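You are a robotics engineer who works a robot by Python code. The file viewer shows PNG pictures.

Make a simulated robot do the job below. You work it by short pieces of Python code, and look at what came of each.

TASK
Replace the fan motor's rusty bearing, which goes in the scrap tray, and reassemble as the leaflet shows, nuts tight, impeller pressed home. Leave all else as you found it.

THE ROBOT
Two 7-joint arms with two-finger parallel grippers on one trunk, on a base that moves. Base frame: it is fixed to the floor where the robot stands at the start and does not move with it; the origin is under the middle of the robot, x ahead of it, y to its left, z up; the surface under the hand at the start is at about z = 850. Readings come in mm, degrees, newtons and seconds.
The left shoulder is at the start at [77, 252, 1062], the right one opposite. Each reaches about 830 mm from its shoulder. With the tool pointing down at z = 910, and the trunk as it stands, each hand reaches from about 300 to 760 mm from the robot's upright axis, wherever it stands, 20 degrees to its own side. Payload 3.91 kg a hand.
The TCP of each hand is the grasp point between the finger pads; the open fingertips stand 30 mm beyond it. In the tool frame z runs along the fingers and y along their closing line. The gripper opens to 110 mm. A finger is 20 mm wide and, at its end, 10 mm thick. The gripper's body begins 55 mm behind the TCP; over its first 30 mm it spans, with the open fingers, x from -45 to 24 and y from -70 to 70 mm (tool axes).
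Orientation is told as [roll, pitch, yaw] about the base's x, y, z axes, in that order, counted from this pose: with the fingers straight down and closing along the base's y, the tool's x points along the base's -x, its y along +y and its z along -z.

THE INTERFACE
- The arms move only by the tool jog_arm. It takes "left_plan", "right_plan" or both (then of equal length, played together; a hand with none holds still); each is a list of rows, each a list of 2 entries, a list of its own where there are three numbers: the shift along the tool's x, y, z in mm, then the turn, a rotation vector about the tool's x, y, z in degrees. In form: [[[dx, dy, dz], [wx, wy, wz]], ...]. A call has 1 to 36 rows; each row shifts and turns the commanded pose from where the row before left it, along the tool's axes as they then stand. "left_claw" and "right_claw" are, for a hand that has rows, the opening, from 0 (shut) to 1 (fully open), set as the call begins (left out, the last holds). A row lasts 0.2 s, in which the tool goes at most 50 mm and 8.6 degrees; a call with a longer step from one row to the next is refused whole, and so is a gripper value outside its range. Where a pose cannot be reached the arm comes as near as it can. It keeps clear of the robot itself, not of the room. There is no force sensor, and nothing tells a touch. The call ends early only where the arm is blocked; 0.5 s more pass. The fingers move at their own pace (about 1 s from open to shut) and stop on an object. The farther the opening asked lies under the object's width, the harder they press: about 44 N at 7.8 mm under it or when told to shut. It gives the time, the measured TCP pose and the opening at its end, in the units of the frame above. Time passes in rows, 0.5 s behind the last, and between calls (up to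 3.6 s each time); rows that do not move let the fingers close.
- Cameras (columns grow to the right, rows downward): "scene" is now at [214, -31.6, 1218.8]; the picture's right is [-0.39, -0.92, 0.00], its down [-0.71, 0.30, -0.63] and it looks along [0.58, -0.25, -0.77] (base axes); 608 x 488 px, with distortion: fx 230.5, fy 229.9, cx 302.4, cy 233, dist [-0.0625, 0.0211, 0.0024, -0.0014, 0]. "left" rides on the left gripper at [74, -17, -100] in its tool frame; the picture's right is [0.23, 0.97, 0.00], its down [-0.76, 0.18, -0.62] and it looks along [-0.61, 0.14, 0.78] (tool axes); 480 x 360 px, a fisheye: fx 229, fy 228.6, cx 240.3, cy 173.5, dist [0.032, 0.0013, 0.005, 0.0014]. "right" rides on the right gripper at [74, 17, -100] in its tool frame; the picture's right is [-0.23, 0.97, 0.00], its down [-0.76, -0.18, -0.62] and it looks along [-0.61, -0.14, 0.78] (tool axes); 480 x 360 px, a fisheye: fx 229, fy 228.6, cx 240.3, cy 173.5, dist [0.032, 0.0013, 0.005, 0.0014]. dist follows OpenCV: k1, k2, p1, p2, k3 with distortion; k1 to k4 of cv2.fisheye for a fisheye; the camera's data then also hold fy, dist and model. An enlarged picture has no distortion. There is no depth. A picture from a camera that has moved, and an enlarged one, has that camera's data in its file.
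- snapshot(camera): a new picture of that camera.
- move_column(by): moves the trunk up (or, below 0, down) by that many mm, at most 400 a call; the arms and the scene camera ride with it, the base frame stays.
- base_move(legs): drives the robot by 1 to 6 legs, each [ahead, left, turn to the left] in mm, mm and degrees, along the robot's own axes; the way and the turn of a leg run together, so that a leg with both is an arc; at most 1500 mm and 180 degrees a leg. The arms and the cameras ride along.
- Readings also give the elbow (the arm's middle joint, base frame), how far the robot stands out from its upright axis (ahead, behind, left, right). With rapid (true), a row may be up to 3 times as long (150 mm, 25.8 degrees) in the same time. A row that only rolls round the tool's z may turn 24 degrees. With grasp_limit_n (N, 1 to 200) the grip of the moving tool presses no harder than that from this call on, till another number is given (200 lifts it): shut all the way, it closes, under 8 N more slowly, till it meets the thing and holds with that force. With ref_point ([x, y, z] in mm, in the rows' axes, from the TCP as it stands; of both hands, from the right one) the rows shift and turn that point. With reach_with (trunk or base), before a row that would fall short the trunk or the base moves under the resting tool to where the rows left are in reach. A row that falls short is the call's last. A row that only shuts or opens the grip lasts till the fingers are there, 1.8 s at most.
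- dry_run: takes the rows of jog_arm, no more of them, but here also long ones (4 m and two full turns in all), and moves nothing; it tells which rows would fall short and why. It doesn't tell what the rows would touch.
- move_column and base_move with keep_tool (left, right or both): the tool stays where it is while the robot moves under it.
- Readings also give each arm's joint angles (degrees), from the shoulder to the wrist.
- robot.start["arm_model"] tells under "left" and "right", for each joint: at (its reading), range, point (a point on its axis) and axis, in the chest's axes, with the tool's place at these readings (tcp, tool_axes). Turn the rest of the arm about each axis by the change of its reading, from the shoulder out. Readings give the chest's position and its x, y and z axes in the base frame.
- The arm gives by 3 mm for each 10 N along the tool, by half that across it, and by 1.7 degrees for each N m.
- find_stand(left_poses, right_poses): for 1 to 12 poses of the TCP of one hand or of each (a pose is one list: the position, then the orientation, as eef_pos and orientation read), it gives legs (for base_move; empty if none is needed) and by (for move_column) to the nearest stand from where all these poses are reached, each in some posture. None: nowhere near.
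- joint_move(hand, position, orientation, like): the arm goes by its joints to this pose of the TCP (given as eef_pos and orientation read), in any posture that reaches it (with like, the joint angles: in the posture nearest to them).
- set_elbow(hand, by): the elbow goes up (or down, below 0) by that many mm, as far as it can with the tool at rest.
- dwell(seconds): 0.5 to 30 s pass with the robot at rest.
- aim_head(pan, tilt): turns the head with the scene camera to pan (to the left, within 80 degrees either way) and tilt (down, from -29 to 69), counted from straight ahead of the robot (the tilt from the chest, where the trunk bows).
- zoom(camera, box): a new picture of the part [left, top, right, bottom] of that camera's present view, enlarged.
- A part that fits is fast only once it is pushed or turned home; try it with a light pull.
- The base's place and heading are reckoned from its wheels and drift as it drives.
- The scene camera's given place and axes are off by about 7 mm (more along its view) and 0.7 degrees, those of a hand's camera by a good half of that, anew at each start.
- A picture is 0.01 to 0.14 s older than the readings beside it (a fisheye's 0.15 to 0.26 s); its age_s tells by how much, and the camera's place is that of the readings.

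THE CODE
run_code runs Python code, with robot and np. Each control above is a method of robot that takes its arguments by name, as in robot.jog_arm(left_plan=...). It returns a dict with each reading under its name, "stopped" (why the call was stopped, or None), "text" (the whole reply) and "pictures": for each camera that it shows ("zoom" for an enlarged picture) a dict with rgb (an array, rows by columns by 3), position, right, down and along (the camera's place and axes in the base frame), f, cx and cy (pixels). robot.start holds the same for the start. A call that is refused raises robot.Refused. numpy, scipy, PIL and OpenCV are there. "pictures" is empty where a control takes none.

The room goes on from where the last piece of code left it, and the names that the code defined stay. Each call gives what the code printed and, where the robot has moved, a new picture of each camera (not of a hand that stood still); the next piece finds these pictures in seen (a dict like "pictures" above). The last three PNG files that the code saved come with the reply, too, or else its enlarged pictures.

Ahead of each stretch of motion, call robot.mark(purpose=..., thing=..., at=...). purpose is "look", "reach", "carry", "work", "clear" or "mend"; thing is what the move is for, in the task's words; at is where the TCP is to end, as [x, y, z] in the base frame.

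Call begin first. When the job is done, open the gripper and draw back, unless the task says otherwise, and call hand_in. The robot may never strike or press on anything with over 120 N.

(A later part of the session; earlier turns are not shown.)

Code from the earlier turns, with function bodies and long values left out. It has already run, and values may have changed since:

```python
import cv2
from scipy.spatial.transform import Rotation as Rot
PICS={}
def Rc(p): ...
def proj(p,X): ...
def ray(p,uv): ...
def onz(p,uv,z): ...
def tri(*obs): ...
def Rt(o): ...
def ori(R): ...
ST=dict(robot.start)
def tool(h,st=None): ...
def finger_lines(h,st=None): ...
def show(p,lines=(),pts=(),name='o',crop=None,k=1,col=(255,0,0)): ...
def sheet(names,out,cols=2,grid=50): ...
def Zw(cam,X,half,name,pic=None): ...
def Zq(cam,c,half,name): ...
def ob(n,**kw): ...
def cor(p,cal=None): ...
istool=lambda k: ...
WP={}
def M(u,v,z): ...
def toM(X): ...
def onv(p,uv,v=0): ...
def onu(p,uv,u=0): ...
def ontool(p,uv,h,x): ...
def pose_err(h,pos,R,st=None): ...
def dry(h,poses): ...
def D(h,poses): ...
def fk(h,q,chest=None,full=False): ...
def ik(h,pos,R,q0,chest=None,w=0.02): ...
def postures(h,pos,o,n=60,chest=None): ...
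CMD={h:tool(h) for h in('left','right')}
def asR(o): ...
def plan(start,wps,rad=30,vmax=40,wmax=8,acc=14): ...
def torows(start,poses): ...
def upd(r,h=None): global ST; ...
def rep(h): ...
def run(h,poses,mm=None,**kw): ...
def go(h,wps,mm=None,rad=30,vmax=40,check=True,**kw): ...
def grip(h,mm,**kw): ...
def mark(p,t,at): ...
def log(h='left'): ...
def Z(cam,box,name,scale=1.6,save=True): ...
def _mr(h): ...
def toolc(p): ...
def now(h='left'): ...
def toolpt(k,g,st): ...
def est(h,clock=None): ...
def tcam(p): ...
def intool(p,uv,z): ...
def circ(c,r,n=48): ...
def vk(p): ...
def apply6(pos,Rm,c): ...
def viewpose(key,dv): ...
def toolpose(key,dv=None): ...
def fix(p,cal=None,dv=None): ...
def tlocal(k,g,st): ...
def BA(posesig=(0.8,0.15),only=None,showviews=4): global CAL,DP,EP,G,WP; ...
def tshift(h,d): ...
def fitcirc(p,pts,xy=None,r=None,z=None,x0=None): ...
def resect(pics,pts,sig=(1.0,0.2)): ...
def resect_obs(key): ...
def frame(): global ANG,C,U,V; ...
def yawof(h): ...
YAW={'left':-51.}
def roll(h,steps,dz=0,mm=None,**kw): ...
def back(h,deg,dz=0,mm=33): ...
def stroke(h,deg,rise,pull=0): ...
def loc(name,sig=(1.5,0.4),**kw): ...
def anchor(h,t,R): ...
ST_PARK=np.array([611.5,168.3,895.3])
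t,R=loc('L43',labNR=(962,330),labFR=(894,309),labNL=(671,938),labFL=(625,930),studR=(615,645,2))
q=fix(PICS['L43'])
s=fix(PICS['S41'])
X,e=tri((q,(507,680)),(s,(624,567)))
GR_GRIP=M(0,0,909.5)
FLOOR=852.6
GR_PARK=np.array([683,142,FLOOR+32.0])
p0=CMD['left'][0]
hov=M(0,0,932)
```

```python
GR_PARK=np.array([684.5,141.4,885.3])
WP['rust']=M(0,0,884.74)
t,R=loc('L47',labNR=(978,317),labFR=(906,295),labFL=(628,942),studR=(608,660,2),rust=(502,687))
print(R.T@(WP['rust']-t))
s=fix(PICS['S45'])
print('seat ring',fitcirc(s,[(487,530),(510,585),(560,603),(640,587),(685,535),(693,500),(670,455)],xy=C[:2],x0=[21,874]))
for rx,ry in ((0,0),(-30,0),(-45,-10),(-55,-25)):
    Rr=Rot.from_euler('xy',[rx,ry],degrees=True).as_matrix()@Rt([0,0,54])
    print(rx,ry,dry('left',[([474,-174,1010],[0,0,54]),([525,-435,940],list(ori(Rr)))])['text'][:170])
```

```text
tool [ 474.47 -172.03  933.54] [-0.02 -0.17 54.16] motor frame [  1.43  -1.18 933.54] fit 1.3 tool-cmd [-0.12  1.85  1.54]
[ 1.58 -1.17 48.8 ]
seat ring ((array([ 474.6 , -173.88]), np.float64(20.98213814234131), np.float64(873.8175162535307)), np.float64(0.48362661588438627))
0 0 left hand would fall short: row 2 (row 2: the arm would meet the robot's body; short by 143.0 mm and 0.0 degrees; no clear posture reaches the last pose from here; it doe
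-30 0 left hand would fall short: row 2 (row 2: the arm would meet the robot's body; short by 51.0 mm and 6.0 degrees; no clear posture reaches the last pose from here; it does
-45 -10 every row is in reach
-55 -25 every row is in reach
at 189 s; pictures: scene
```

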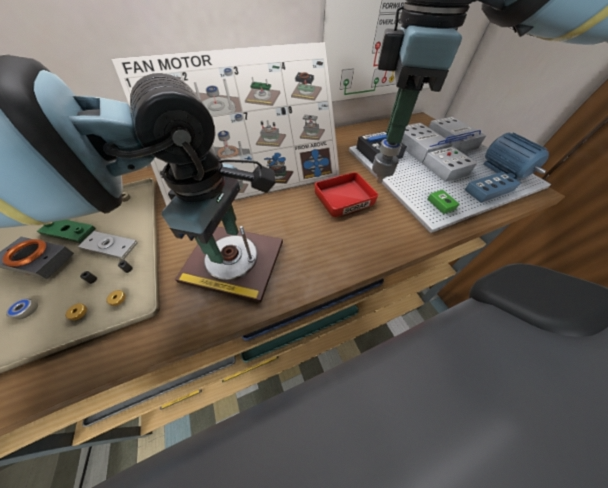

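```python
s=fix(PICS['s3_scrap'])
rim=[onz(s,uv,879) for uv in [(100,180),(378,104),(535,260),(228,362)]]; print(np.array(rim))
print('floor corner',onz(s,(365,163),852))
def lean(yaw,tilt):
    R=Rt([0,0,yaw]); return R@Rot.from_euler('y',tilt,degrees=True).as_matrix()
for yaw,tilt in ((90,45),(100,45),(90,40),(100,40),(105,50),(90,50)):
    R=lean(yaw,tilt); b=np.array([540,-447,871.5]); tcp=b-R@[0,0,30.5]
    wps=[(M(0,0,1012),ANG),(np.r_[tcp[:2]+[0,25],975],R),(tcp,R)]
    poses=plan((M(0,0,933),Rt([0,0,ANG])),wps,rad=[20,35])
    d=robot.dry_run(left_plan=torows(CMD['left'],poses))['text']
    q,e=ik('left',tcp,R,np.array([140,-5,-95,60,-70,60,10.])); P,Rr,pts=fk('left',q,full=True)
    print(yaw,tilt,tcp,R[:,2],len(poses),d[:110]); print('    q',q.round(0),round(e,1),'elbow',pts[3].round(0),'wrist',pts[5].round(0))
```

```text
[[ 597.68 -400.82  879.  ]
 [ 599.12 -512.88  879.  ]
 [ 505.65 -516.32  879.  ]
 [ 501.79 -400.28  879.  ]]
floor corner [ 599.7  -513.45  852.  ]
90 45 [ 540.   -425.43  893.07] [-0.   -0.71 -0.71] 14 every row is in reach
    q [119. -12. -91.  56. -72.  47. -31.] 0.0 elbow [ 397.  -18. 1041.] wrist [ 540. -291. 1027.]
100 45 [ 536.25 -425.76  893.07] [ 0.12 -0.7  -0.71] 15 every row is in reach
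    q [123. -10. -98.  64. -79.  38.  -9.] 0.0 elbow [ 401.   -8. 1063.] wrist [ 513. -293. 1027.]
90 40 [ 540.   -427.39  894.86] [-0.   -0.64 -0.77] 14 every row is in reach
    q [121. -15. -92.  52. -71.  51. -30.] 0.0 elbow [ 392.  -34. 1054.] wrist [ 540. -305. 1040.]
100 40 [ 536.6  -427.69  894.86] [ 0.11 -0.63 -0.77] 15 every row is in reach
    q [125. -13. -98.  60. -77.  44. -11.] 0.0 elbow [ 396.  -24. 1071.] wrist [ 515. -307. 1040.]
105 50 [ 533.95 -424.43  891.11] [ 0.2  -0.74 -0.64] 16 every row is in reach
    q [ 124.   -8. -102.   71.  -89.   29.    6.] 0.0 elbow [ 404.    6. 1068.] wrist [ 496. -284. 1013.]
90 50 [ 540.   -423.64  891.11] [-0.   -0.77 -0.64] 15 every row is in reach
    q [116.  -9. -89.  59. -72.  43. -33.] 0.0 elbow [ 400.   -3. 1026.] wrist [ 540. -278. 1013.]
at 189 s; pictures: scene
```

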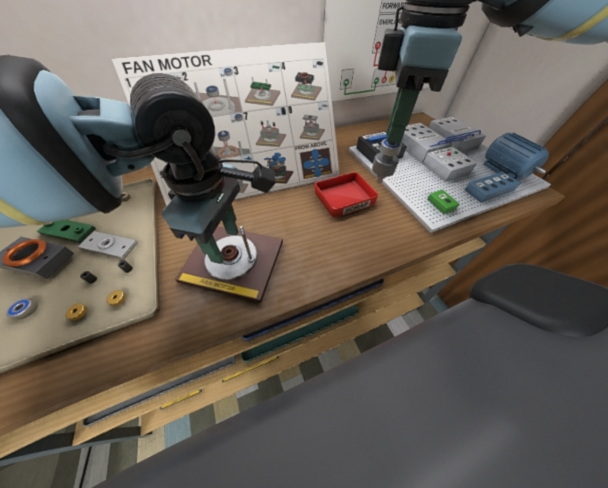

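```python
anchor('left',t,Rt([0,0,54.16]))
RB_GRIP=M(0,0,908.0)
mark('reach','rusty bearing',RB_GRIP)
go('left',[(RB_GRIP,ANG)],mm=42,vmax=10); YAW['left']=ANG
Z('left',[140,0,350,210],'L48a',scale=2,save=False)
grip('left',0)
Z('left',[140,0,350,210],'L48',scale=2)
mark('carry','rusty bearing',RB_GRIP+[0,0,20])
go('left',[(RB_GRIP+[0,0,20],ANG)],vmax=6)
Z('left',[140,0,350,210],'L49',scale=2);Z('scene',[175,195,290,305],'S49',scale=2)
```

```text
left t=189.8 [ 474.5 -174.4  906.1] [ 0.1  0.  54.1] open 42.7 meas-cmd [-0.1  -0.52 -1.9 ] [ 0.06  0.08 -0.13] q [131.  13. -94.  96. -82.  88. -44.]
left t=190.3 [ 475.8 -175.8  907.2] [ 0.3  0.1 54.2] open 28.9 meas-cmd [ 1.2  -1.92 -0.8 ] [ 0.09  0.3  -0.03] q [131.  13. -94.  96. -82.  88. -44.]
left t=191.4 [ 476.3 -175.9  926.6] [ 0.2  0.  54.2] open 28.9 meas-cmd [ 1.7  -2.02 -1.4 ] [ 0.12  0.16 -0.03] q [132.  13. -92.  95. -80.  89. -44.]
at 191 s; pictures: scene, left, L48.png, L49.png, S49.png
```

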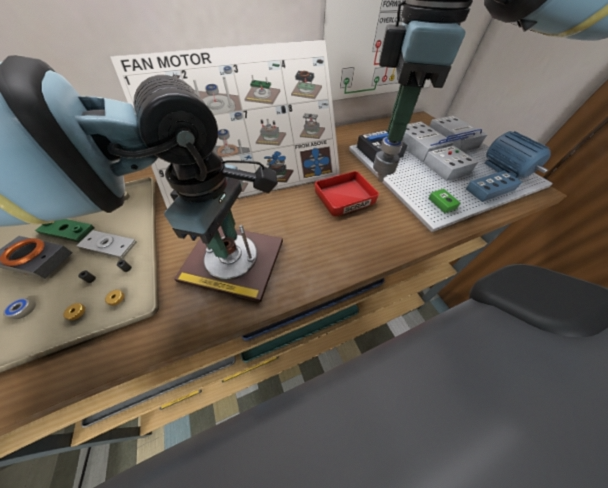

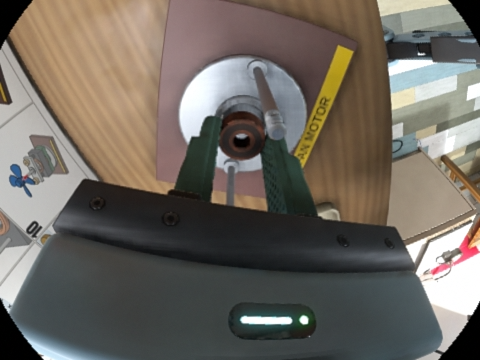

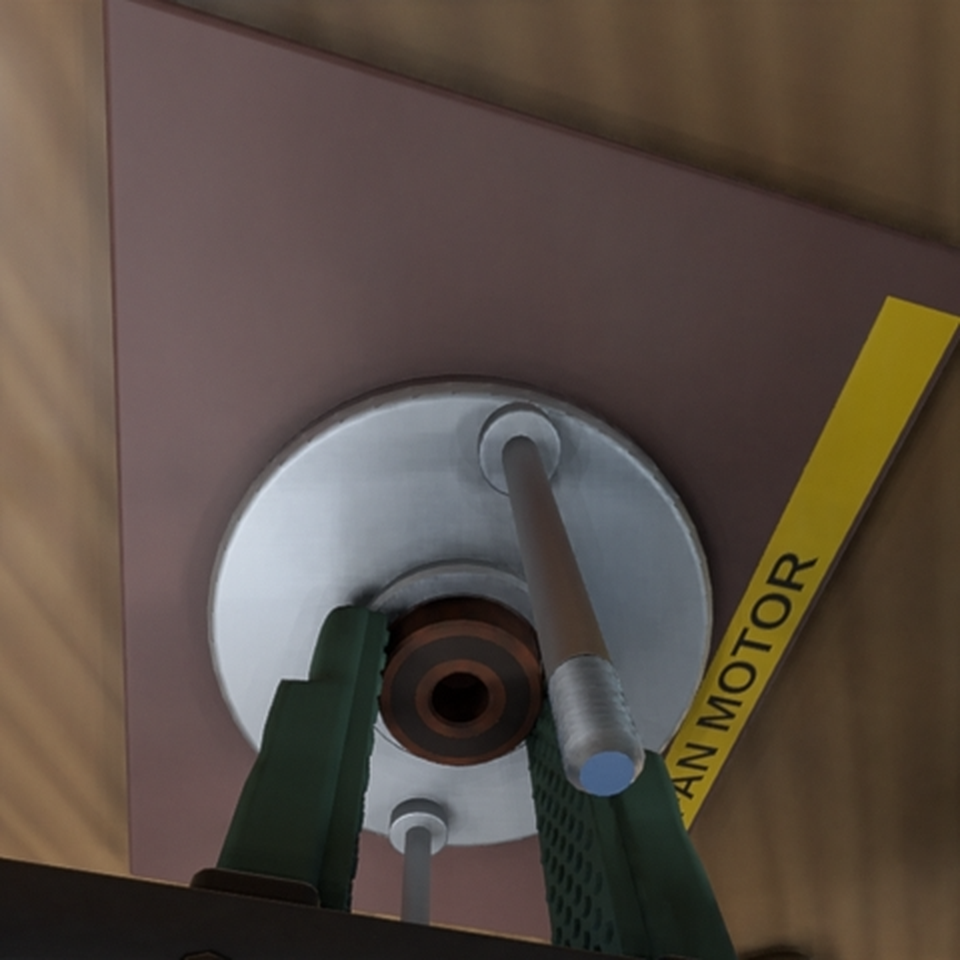

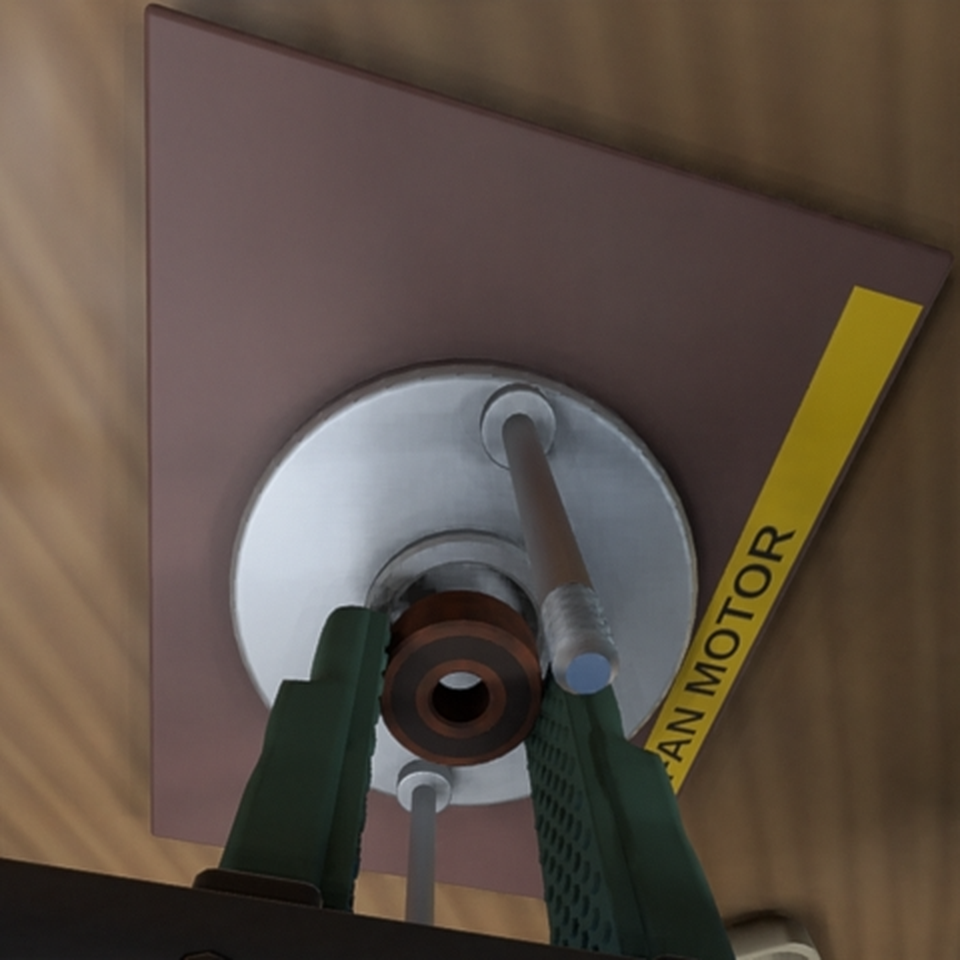

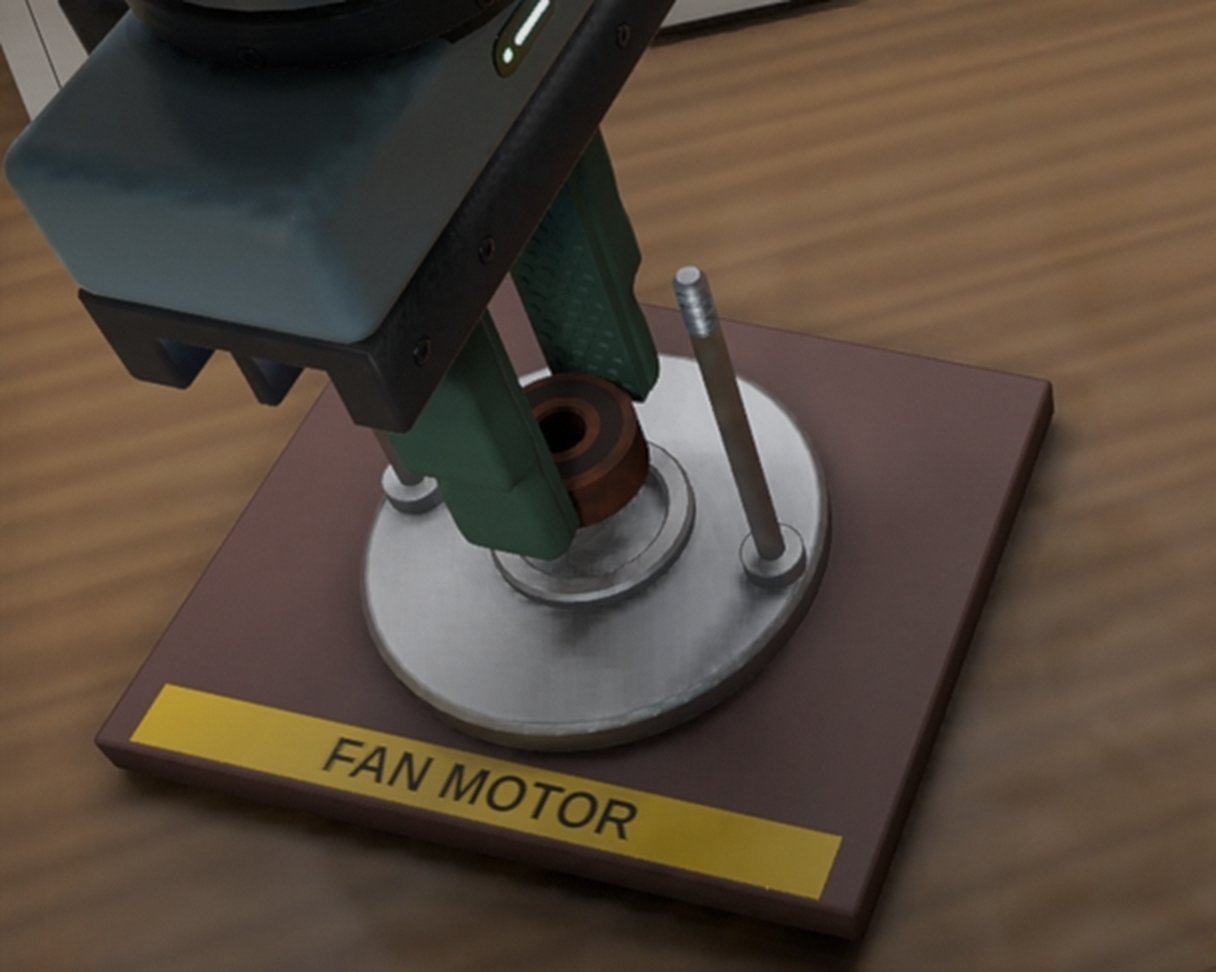

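```python
RS=lean(90,40); SCR=np.array([542,-428,893.5])
mark('carry','rusty bearing',SCR)
go('left',[(M(0,0,1015),ANG),(SCR+[0,35,85],RS),(SCR+[0,0,25],RS,15)],rad=[18,30],vmax=32)
Z('left',[140,0,350,210],'L50',scale=2);Z('scene',[200,60,440,290],'S50',scale=2)
```

```text
Traceback (most recent call last):
  File "code75", line 4, in <module>
    go('left',[(M(0,0,1015),ANG),(SCR+[0,35,85],RS),(SCR+[0,0,25],RS,15)],rad=[18,30],vmax=32)
    ~~^^^^^^^^^^^^^^^^^^^^^^^^^^^^^^^^^^^^^^^^^^^^^^^^^^^^^^^^^^^^^^^^^^^^^^^^^^^^^^^^^^^^^^^^
  File "code18", line 54, in go
    if 'every row' not in d: raise RuntimeError(d)
                             ^^^^^^^^^^^^^^^^^^^^^
RuntimeError: left hand would fall short: row 17 (row 17: the arm would meet the robot's body; short by 5.0 mm and 0.0 degrees; no clear posture reaches the last pose from here; it does with the base 100.0 mm ahead and 0.0 to the left; it does with the tool turned by [0.0, -11.0, 10.0] degrees about the base axes; with reach_with the robot looks for a place from which the rows are in reach)
at 191 s; pictures: scene
```

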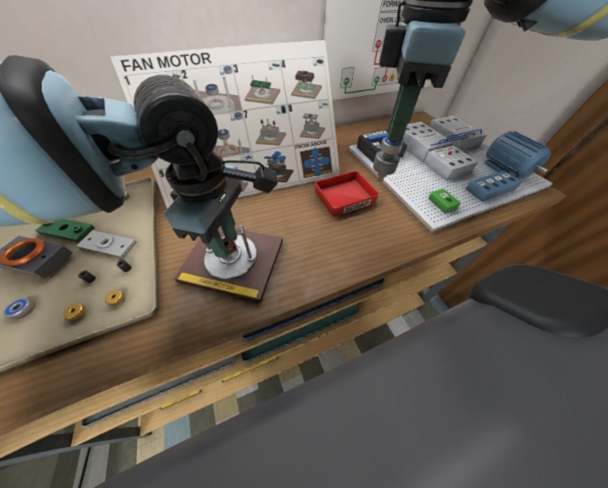

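```python
ok=None
for yaw,tilt in ((98,45),(95,47),(100,48),(90,50)):
    RS=lean(yaw,tilt); c,s_=np.cos(np.radians(tilt)),np.sin(np.radians(tilt))
    b=np.array([544,-445,0])-RS@[0,0,30.5]; SCR=np.array([b[0],b[1],854+38*c+15*s_])
    wps=[(M(0,0,1015),ANG),(SCR+[0,35,85],RS),(SCR+[0,0,25],RS,15),(SCR,RS,8)]
    d=robot.dry_run(left_plan=torows(CMD['left'],plan(CMD['left'],wps,rad=[18,30,0],vmax=32)))['text']
    d2=robot.dry_run(left_plan=torows(CMD['left'],plan(CMD['left'],wps[:3]+[(SCR+[0,-6,25],RS)],rad=[18,30,0],vmax=32)))['text']
    print(yaw,tilt,SCR,d[:100],'|',d2[:60])
    if 'every' in d and 'every' in d2: ok=1; break
assert ok
mark('carry','rusty bearing',SCR)
go('left',wps[:3],rad=[18,30],vmax=32)
Z('left',[140,0,350,210],'L50',scale=2);Z('scene',[200,60,440,290],'S50',scale=2)
```

```text
98 45 [ 541.   -423.64  891.48] every row is in reach | every row is in reach
left t=195.3 [ 541.  -424.5  915. ] [-0.1 44.8 98. ] open 28.9 meas-cmd [ 0.   -0.86 -1.48] [ 0.21 -0.04  0.07] q [118. -10. -86.  62. -87.  48. -13.]
at 195 s; pictures: scene, left, L50.png, S50.png
```

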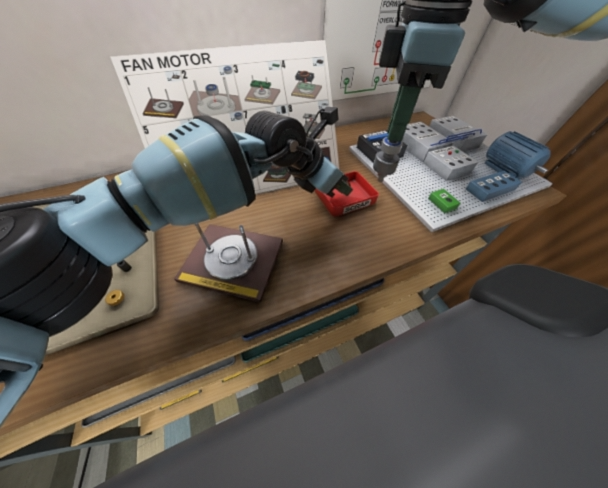

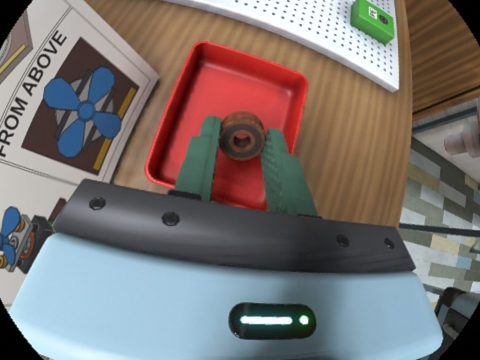

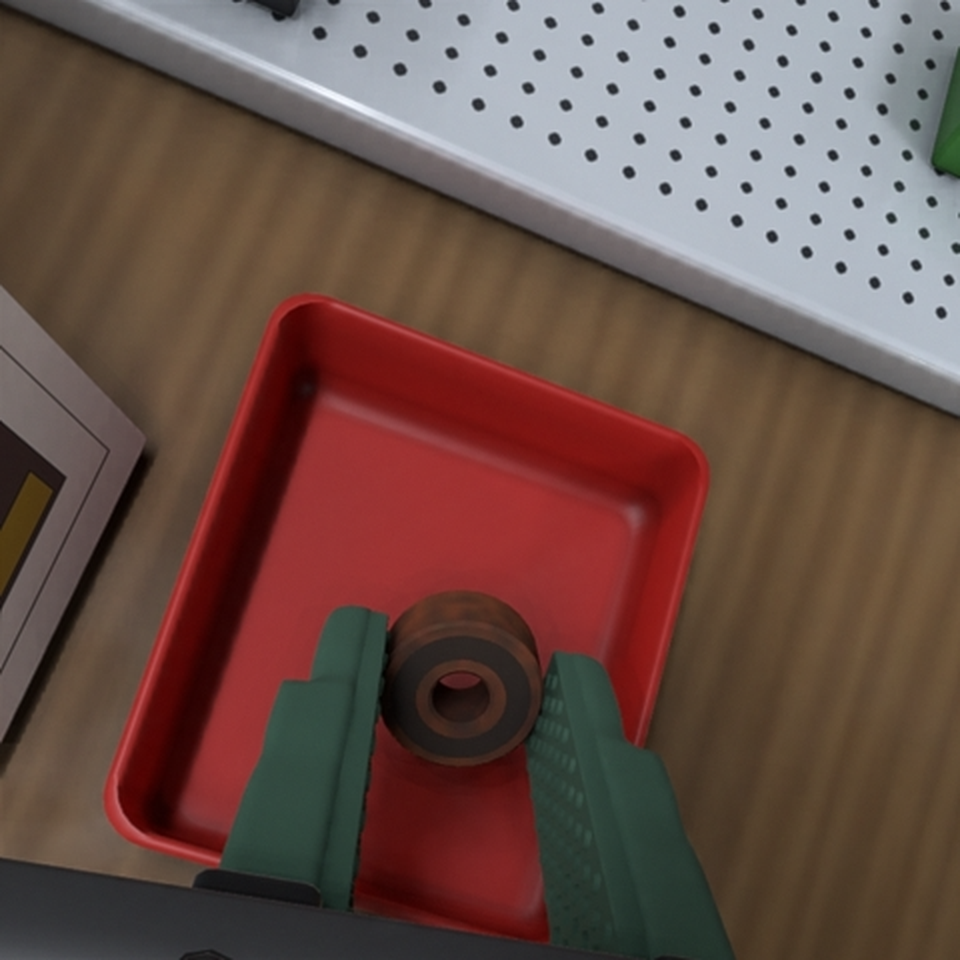

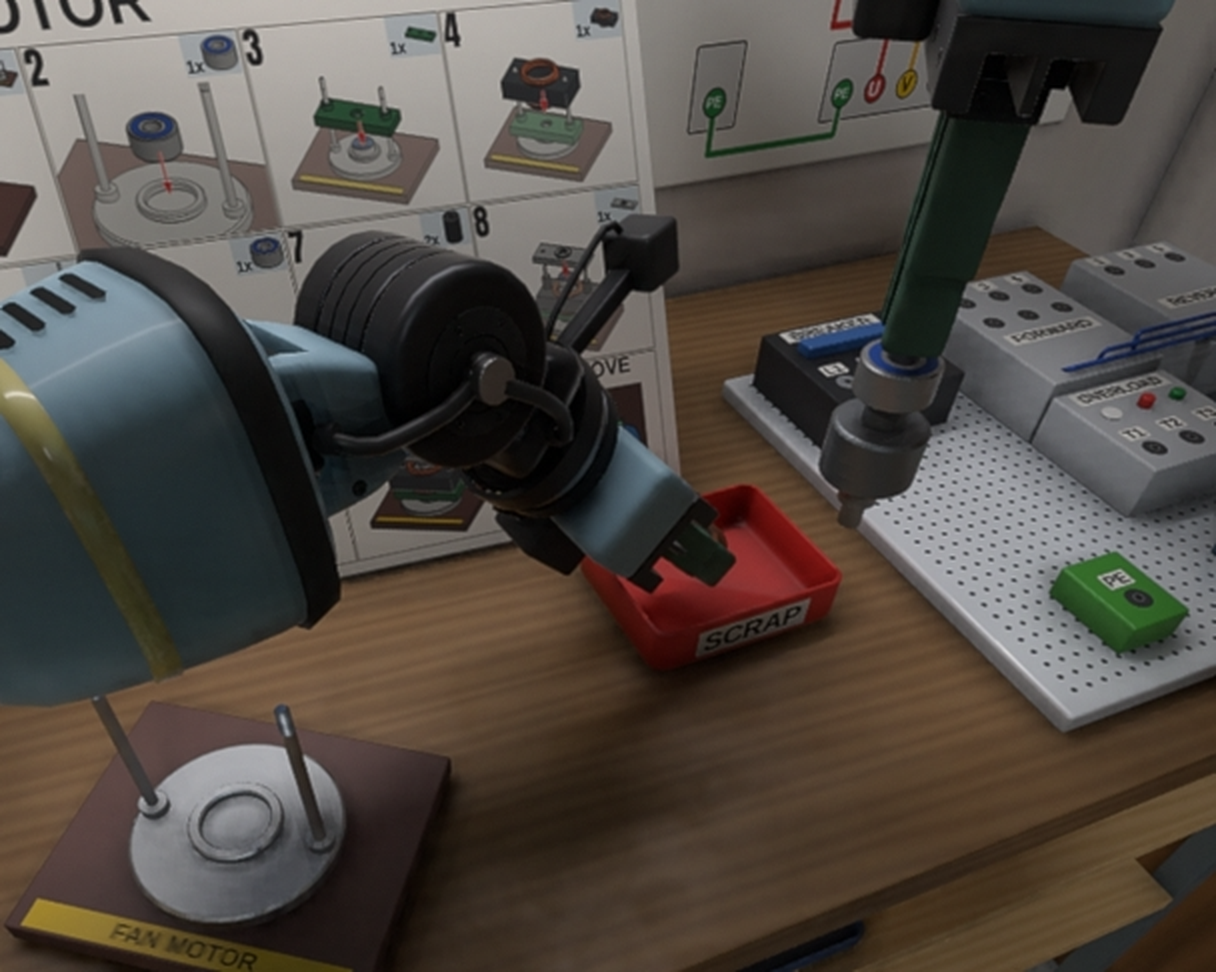

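```python
s=fix(PICS['S50'])
q=np.array(ST['left_joint angles']); P,Rr,pts=fk('left',q,full=True); print(P,pts[3],pts[4],pts[5],ST['left_elbow'])
ax=(pts[5]-pts[4]); ax/=np.linalg.norm(ax)
def dline(X,a,ax): d=X-a; return np.linalg.norm(d-ax*(d@ax)), d@ax
for uv in [(90,252),(170,680),(320,622),(60,705),(200,290),(0,700)]:
    d=ray(s,uv); n=np.cross(d,ax); n/=np.linalg.norm(n); 
    A=np.c_[d,-ax]; k=np.linalg.lstsq(A,pts[4]-s['position'],rcond=None)[0]
    print(uv,'silhouette radius %.0f at %.0f along'%(abs((pts[4]-s['position'])@n),k[1]))
for dz in (0,-12,-24):
    q2,e=ik('left',P+[0,0,dz],Rr,q); p2=fk('left',q2,full=True)[2]; a2=p2[5]-p2[4]; a2/=np.linalg.norm(a2)
    print(dz,p2[3].round(0),[np.round(dline(WP[k],p2[4],a2)) for k in('studL','studR')])
```

```text
[ 541.78 -423.95  914.65] [ 400.29   -8.09 1038.77] [ 458.82  -92.57 1040.02] [ 522.8  -291.25 1049.32] [398.6, -8.9, 1036.3]
(90, 252) silhouette radius 59 at 116 along
(170, 680) silhouette radius 61 at 72 along
(320, 622) silhouette radius 68 at 124 along
(60, 705) silhouette radius 51 at 40 along
(200, 290) silhouette radius 41 at 142 along
(0, 700) silhouette radius 42 at 27 along
0 [ 400.   -8. 1039.] [array([84., 55.]), array([ 93., 102.])]
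-12 [ 400.   -8. 1032.] [array([75., 57.]), array([ 84., 104.])]
-24 [ 399.   -8. 1026.] [array([67., 58.]), array([ 75., 105.])]
at 195 s; pictures: none, as the robot has not moved
```

```python
p=CMD['left'][0]+[0,0,-18]
mark('carry','rusty bearing',p)
go('left',[(p,RS)],vmax=8)
mark('clear','rusty bearing',p)
grip('left',44)
Z('left',[140,0,350,210],'L51',scale=2);Z('scene',[200,60,440,290],'S51',scale=2)
```

```text
left t=196.2 [ 542.3 -424.5  896.2] [-0.1 44.8 98. ] open 28.9 meas-cmd [ 1.3  -0.86 -2.28] [ 0.21 -0.04  0.07] q [117. -10. -86.  62. -88.  47. -14.]
left t=196.8 [ 542.4 -424.6  896.1] [-0.1 44.8 98. ] open 43.5 meas-cmd [ 1.4  -0.96 -2.38] [ 0.21 -0.04  0.07] q [117. -10. -86.  62. -87.  47. -14.]
at 197 s; pictures: scene, left, L51.png, S51.png
```

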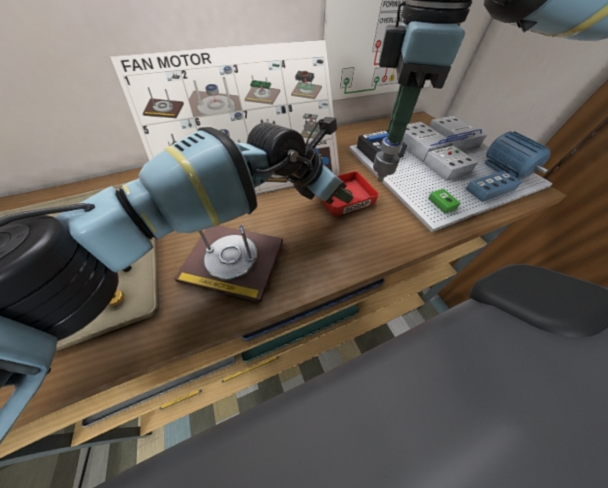

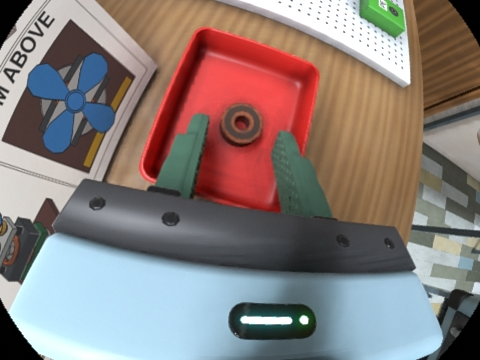

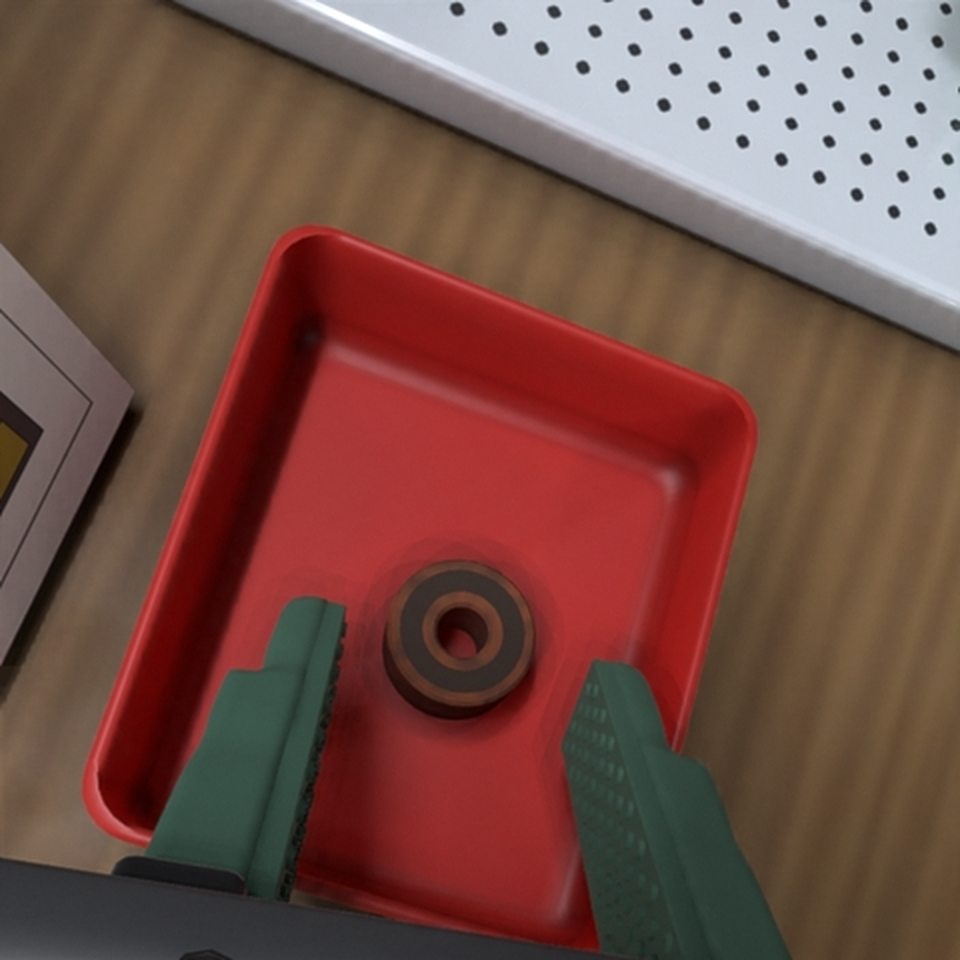

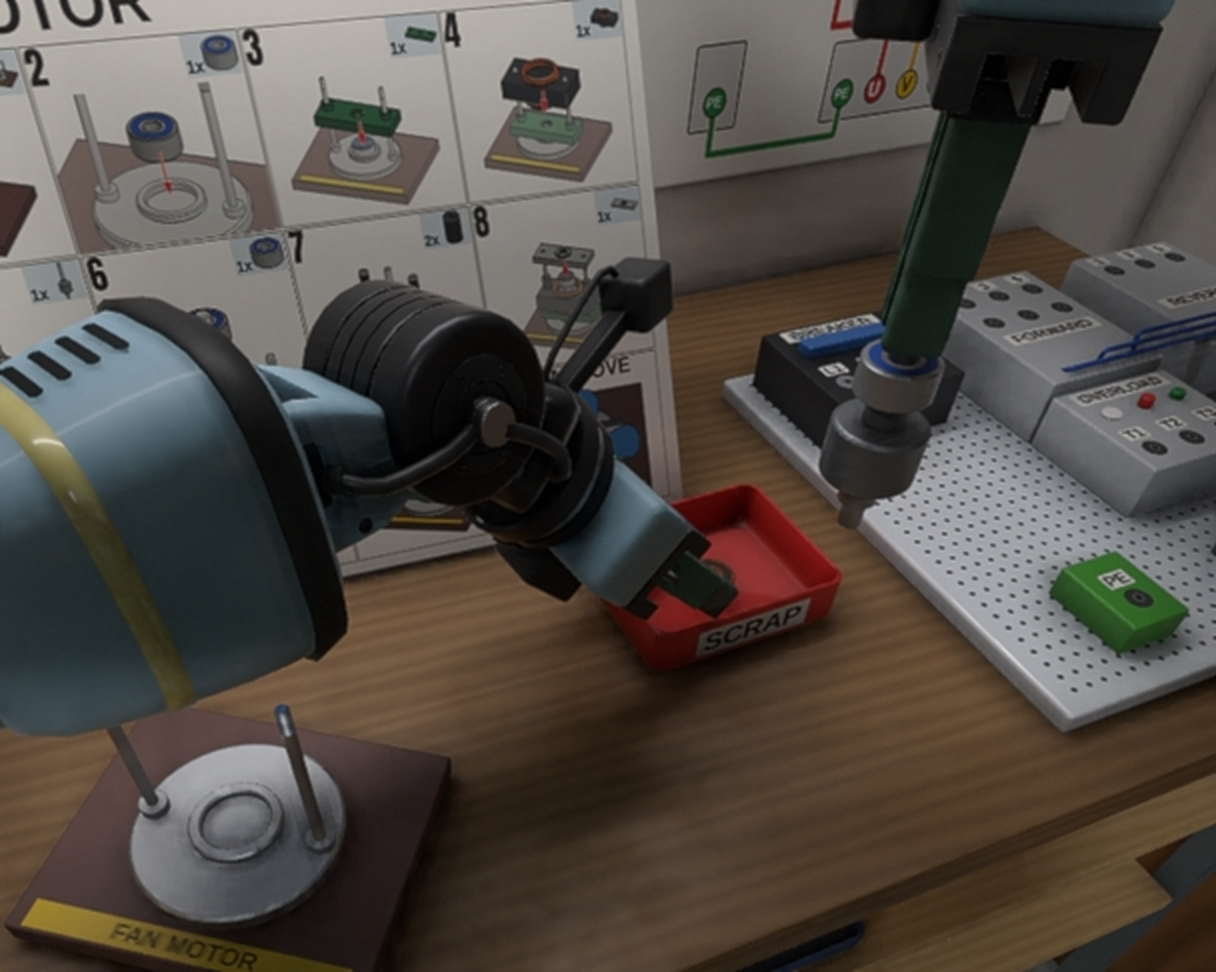

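```python
nb=WP['nb']; hov=np.array([nb[0],nb[1],912])
mark('reach','new bearing',hov)
go('left',[(SCR+[0,6,40],RS),(SCR+[0,40,100],RS),(M(0,0,1030),ANG),([*hov[:2],1000],ANG),(hov,ANG,25)],rad=[15,40,60,50]); YAW['left']=ANG
Z('left',[195,75,290,170],'L52',scale=1.5);Zq('scene',(30,305),30,'S52');sheet(['S52'],'a',cols=1)
```

```text
left t=202.3 [508.7 165.7 909.2] [-0.1  0.1 54.2] open 43.5 meas-cmd [-0.54 -1.77 -2.8 ] [-0.14 -0.02 -0.03] q [128.  60. -91. 104. -86.  93. -83.]
at 202 s; pictures: scene, left, L52.png, a.png
```

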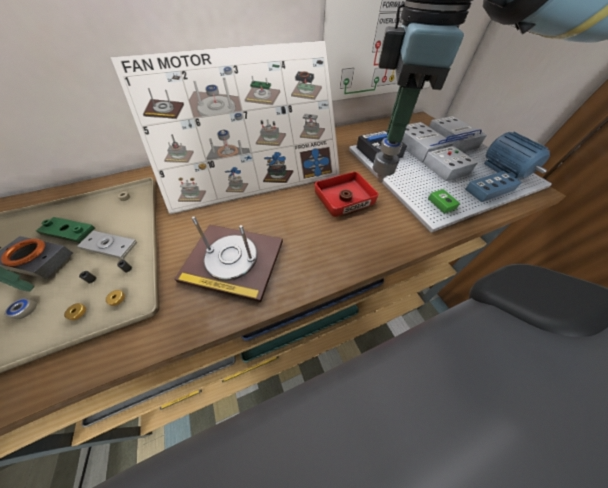

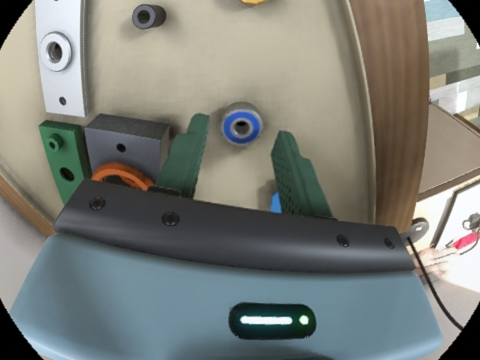

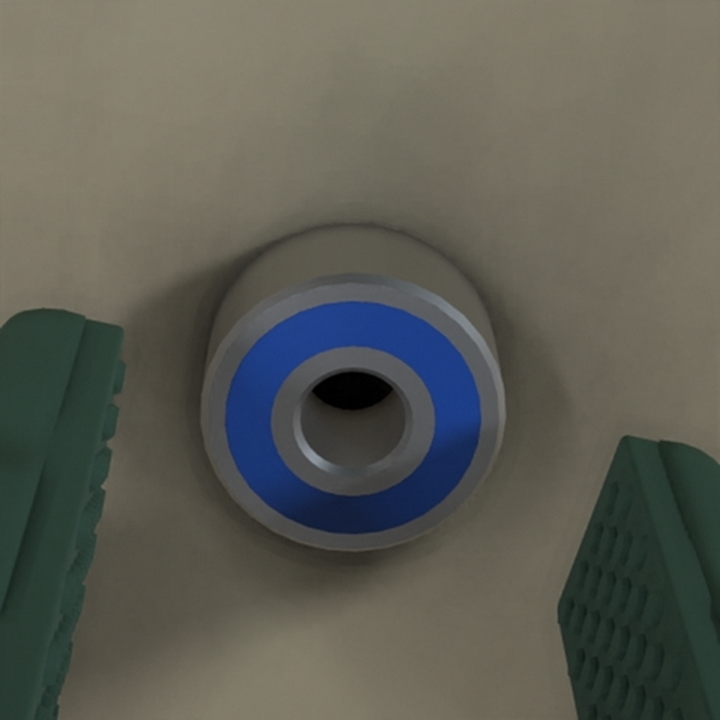

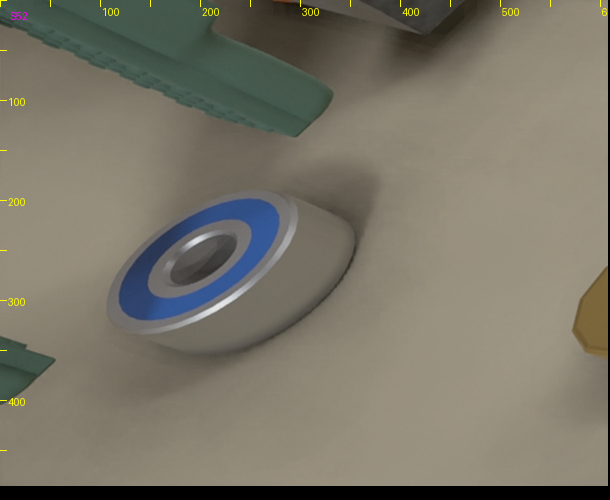

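```python
def blue_contour(p):
    a=p['rgb'].astype(int); m=((a[...,2]-a[...,0]>0.35*a[...,2])&(a[...,2]-a[...,1]>0.2*a[...,2])&(a[...,2]>30)).astype(np.uint8)
    m=cv2.morphologyEx(m,cv2.MORPH_OPEN,np.ones((3,3),np.uint8))
    cs,_=cv2.findContours(m,cv2.RETR_EXTERNAL,cv2.CHAIN_APPROX_NONE); c=max(cs,key=cv2.contourArea)[:,0]; return c[::6].astype(float)
for n in('s3_nb','s_nb','l_nb'):
    print(n,fitcirc(fix(PICS[n]),blue_contour(PICS[n]),z=867.2,x0=[509,167,12]))
c=blue_contour(PICS['L52'])
for z in (41,43,45): print(z,fitcirc(tcam(PICS['L52']),c,z=z,x0=[0,0,12]))
```

```text
s3_nb (([np.float64(509.50330165310186), np.float64(167.52573145877233)], np.float64(12.488595449669557), 867.2), np.float64(0.11776642151964545))
s_nb (([np.float64(508.8665838301481), np.float64(167.61791980824748)], np.float64(12.39758365389836), 867.2), np.float64(0.17472484641520936))
l_nb (([np.float64(509.0282223912729), np.float64(167.91567416915075)], np.float64(12.518134379804447), 867.2), np.float64(0.1648727754958319))
41 (([np.float64(-0.10333470148898566), np.float64(-0.009396807934683145)], np.float64(12.42333831077096), 41), np.float64(0.10518141883130738))
43 (([np.float64(-1.0909301960862363), np.float64(0.24414110479122295)], np.float64(12.598322456397643), 43), np.float64(0.10666291115697923))
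45 (([np.float64(-2.078525692453223), np.float64(0.49767901926901287)], np.float64(12.773306602083697), 45), np.float64(0.10814440583237506))
at 202 s; pictures: none, as the robot has not moved
```

```python
p=tshift('left',[-0.6,0.1,18.0])
mark('reach','new bearing',p)
go('left',[(p,ANG)],vmax=9)
grip('left',0)
Z('left',[195,75,290,170],'L53',scale=1.5,save=False)
hov=M(0,0,922)+[0,0,1]
mark('carry','new bearing',hov)
go('left',[(p+[0,0,25],ANG),([*p[:2],1012],ANG),(M(0,0,1025),ANG),(hov,ANG,22)],rad=[0,60,22])
Z('left',[140,0,350,210],'L54',scale=2.2);Z('left',[195,75,290,170],'L54b',scale=1.5);Z('scene',[175,195,290,305],'S54',scale=2)
for n in('L53','L54b'):
    c=blue_contour(PICS[n]); print(fitcirc(tcam(PICS[n]),c,r=12.47,x0=[0,0,24]))
```

```text
left t=203.2 [510.  166.9 890.6] [-0.1  0.1 54.2] open 43.5 meas-cmd [ 0.49 -1.11 -3.4 ] [-0.14 -0.02 -0.03] q [126.  61. -92. 104. -88.  91. -83.]
left t=203.8 [510.1 166.6 890.6] [-0.1  0.1 54.2] open 28.4 meas-cmd [ 0.59 -1.41 -3.4 ] [-0.14 -0.02 -0.03] q [126.  61. -92. 104. -88.  91. -83.]
left t=207.9 [ 475.1 -175.   921.3] [-0.1  0.1 54.2] open 28.6 meas-cmd [ 0.5  -1.12 -1.7 ] [-0.14 -0.02 -0.03] q [132.  13. -92.  96. -81.  89. -44.]
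(([np.float64(0.8776807270247028), np.float64(-0.1307565769728613)], 12.47, np.float64(23.84053356191655)), np.float64(0.09717135359664475))
(([np.float64(0.9890667710511719), np.float64(-0.096836897945226)], 12.47, np.float64(23.629772126781905)), np.float64(0.10536765729093922))
at 208 s; pictures: scene, left, L54.png, L54b.png, S54.png
```

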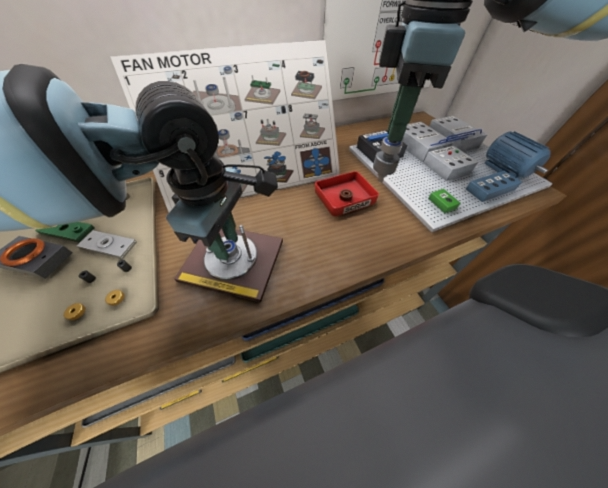

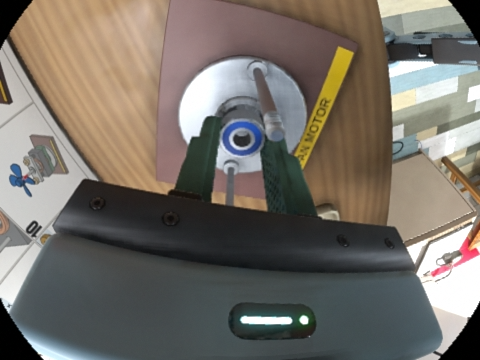

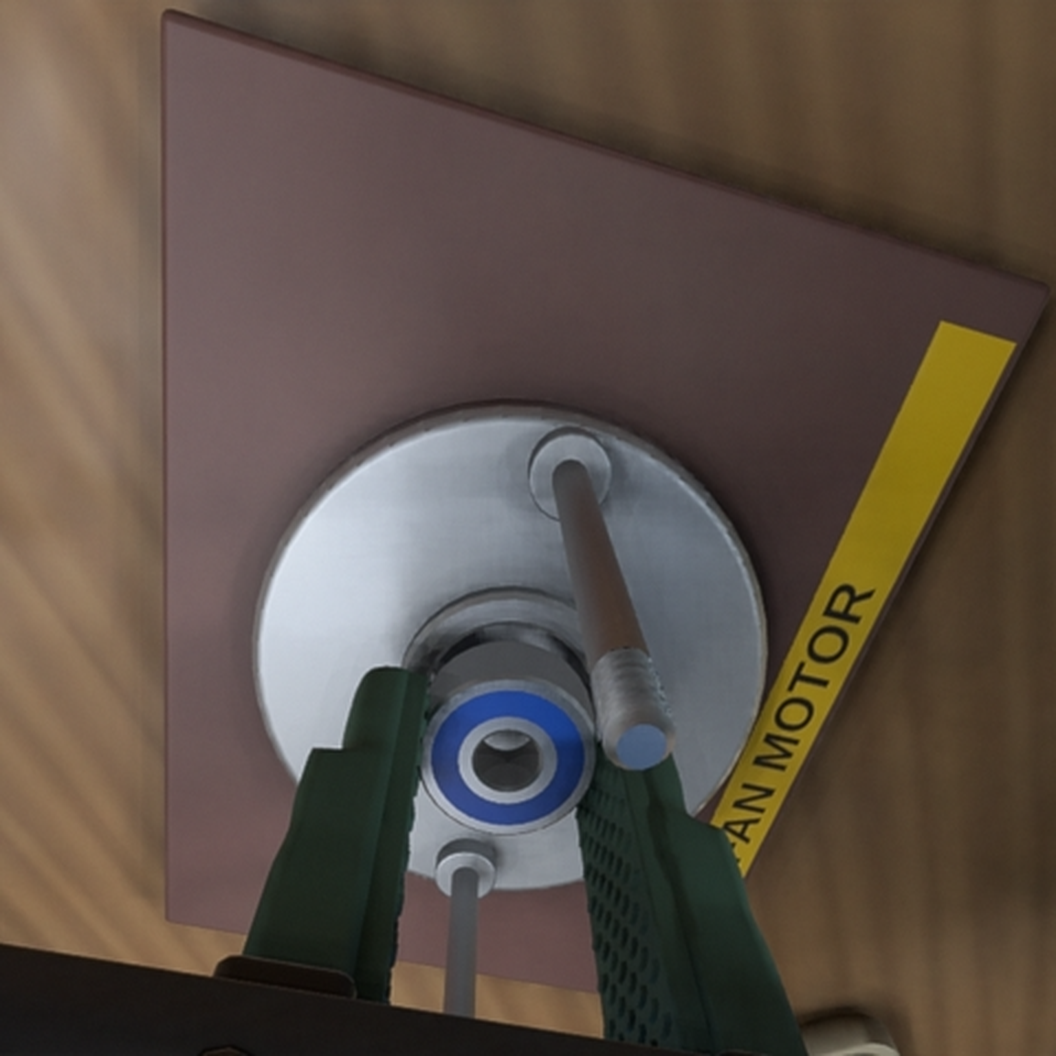

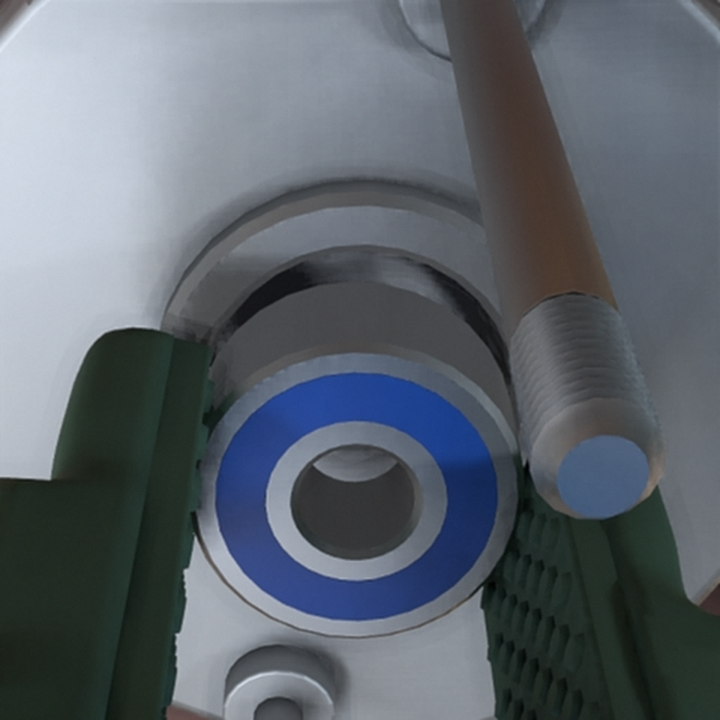

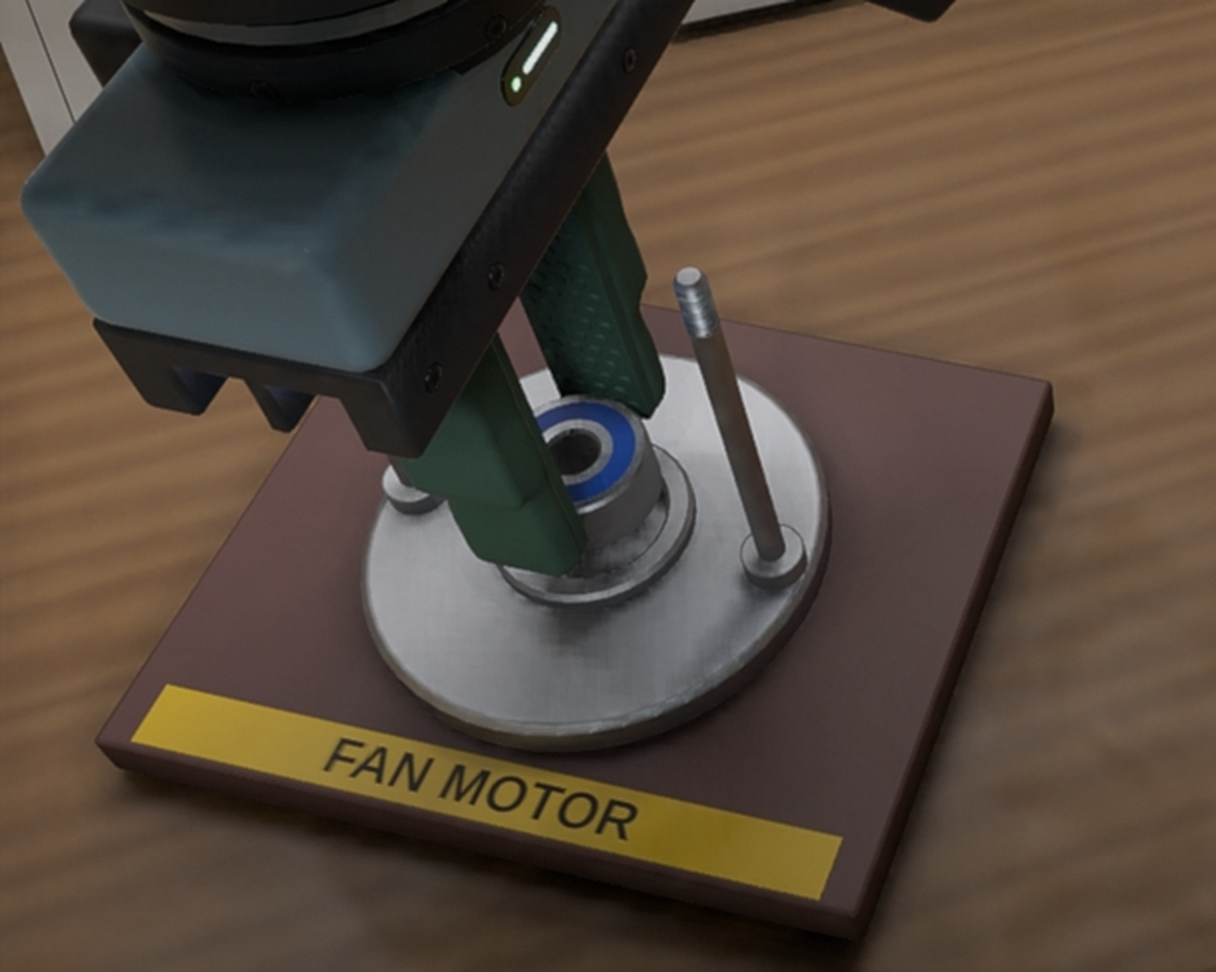

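```python
s45=fix(PICS['S45']); print(loc('S45',labNL=(128,738,2),labFL=(164,683,2),labNR=(820,898,2),labFR=(841,836,2)))
for k,a,b in (('colR',(556,440),(773,551)),('colL',(461,830),(415,477))):
    X,e=tri((fix(PICS['L47']),a),(fix(PICS['S45']),b)); WP[k]=X; print(k,toM(X),e)
t,R=loc('L54',labNR=(1016,344),labFR=(941,321),studR=(643,746,2),colR=(570,472,2.5),colL=(466,873,2.5))
bt=np.array([0.95,-0.1,23.7]); B=t+R@bt; print('bearing top',toM(B))
loc('S54',labNL=(131,740,2),labFL=(166,685,2),labNR=(820,899,2),labFR=(841,837,2),studR=(690,275))
s=fix(PICS['S54']); show(s,[circ(B,12.47),circ(B-[0,0,14],15),circ(M(0,0,873.8),16),circ(M(0,0,873.8),20.5)],name='a',crop=(440,340,760,640),k=3)
show(fix(PICS['L54b']),[circ(B,12.47),circ(B-[0,0,14],15),circ(M(0,0,873.8),16),circ(M(0,0,873.8),20.5)],name='b')
```

```text
scene fit [ 0.02  0.04 -0.07 -0.02  0.02 -0.03] 0.5957618830107094
None
colR [-40.45   0.1  874.83] [0.21 0.21]
colL [ 39.37  -0.02 874.9 ] [0.12 0.12]
tool [ 475.11 -174.53  921.43] [-0.03  0.04 54.31] motor frame [ -0.23   0.79 921.43] fit 0.8 tool-cmd [ 0.51 -0.65 -1.57]
bearing top [ -1.19   0.91 897.73]
scene fit [-0.19  0.71 -0.05  0.08  0.03 -0.04] 0.9939688885458509
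at 208 s; pictures: a.png, b.png
```

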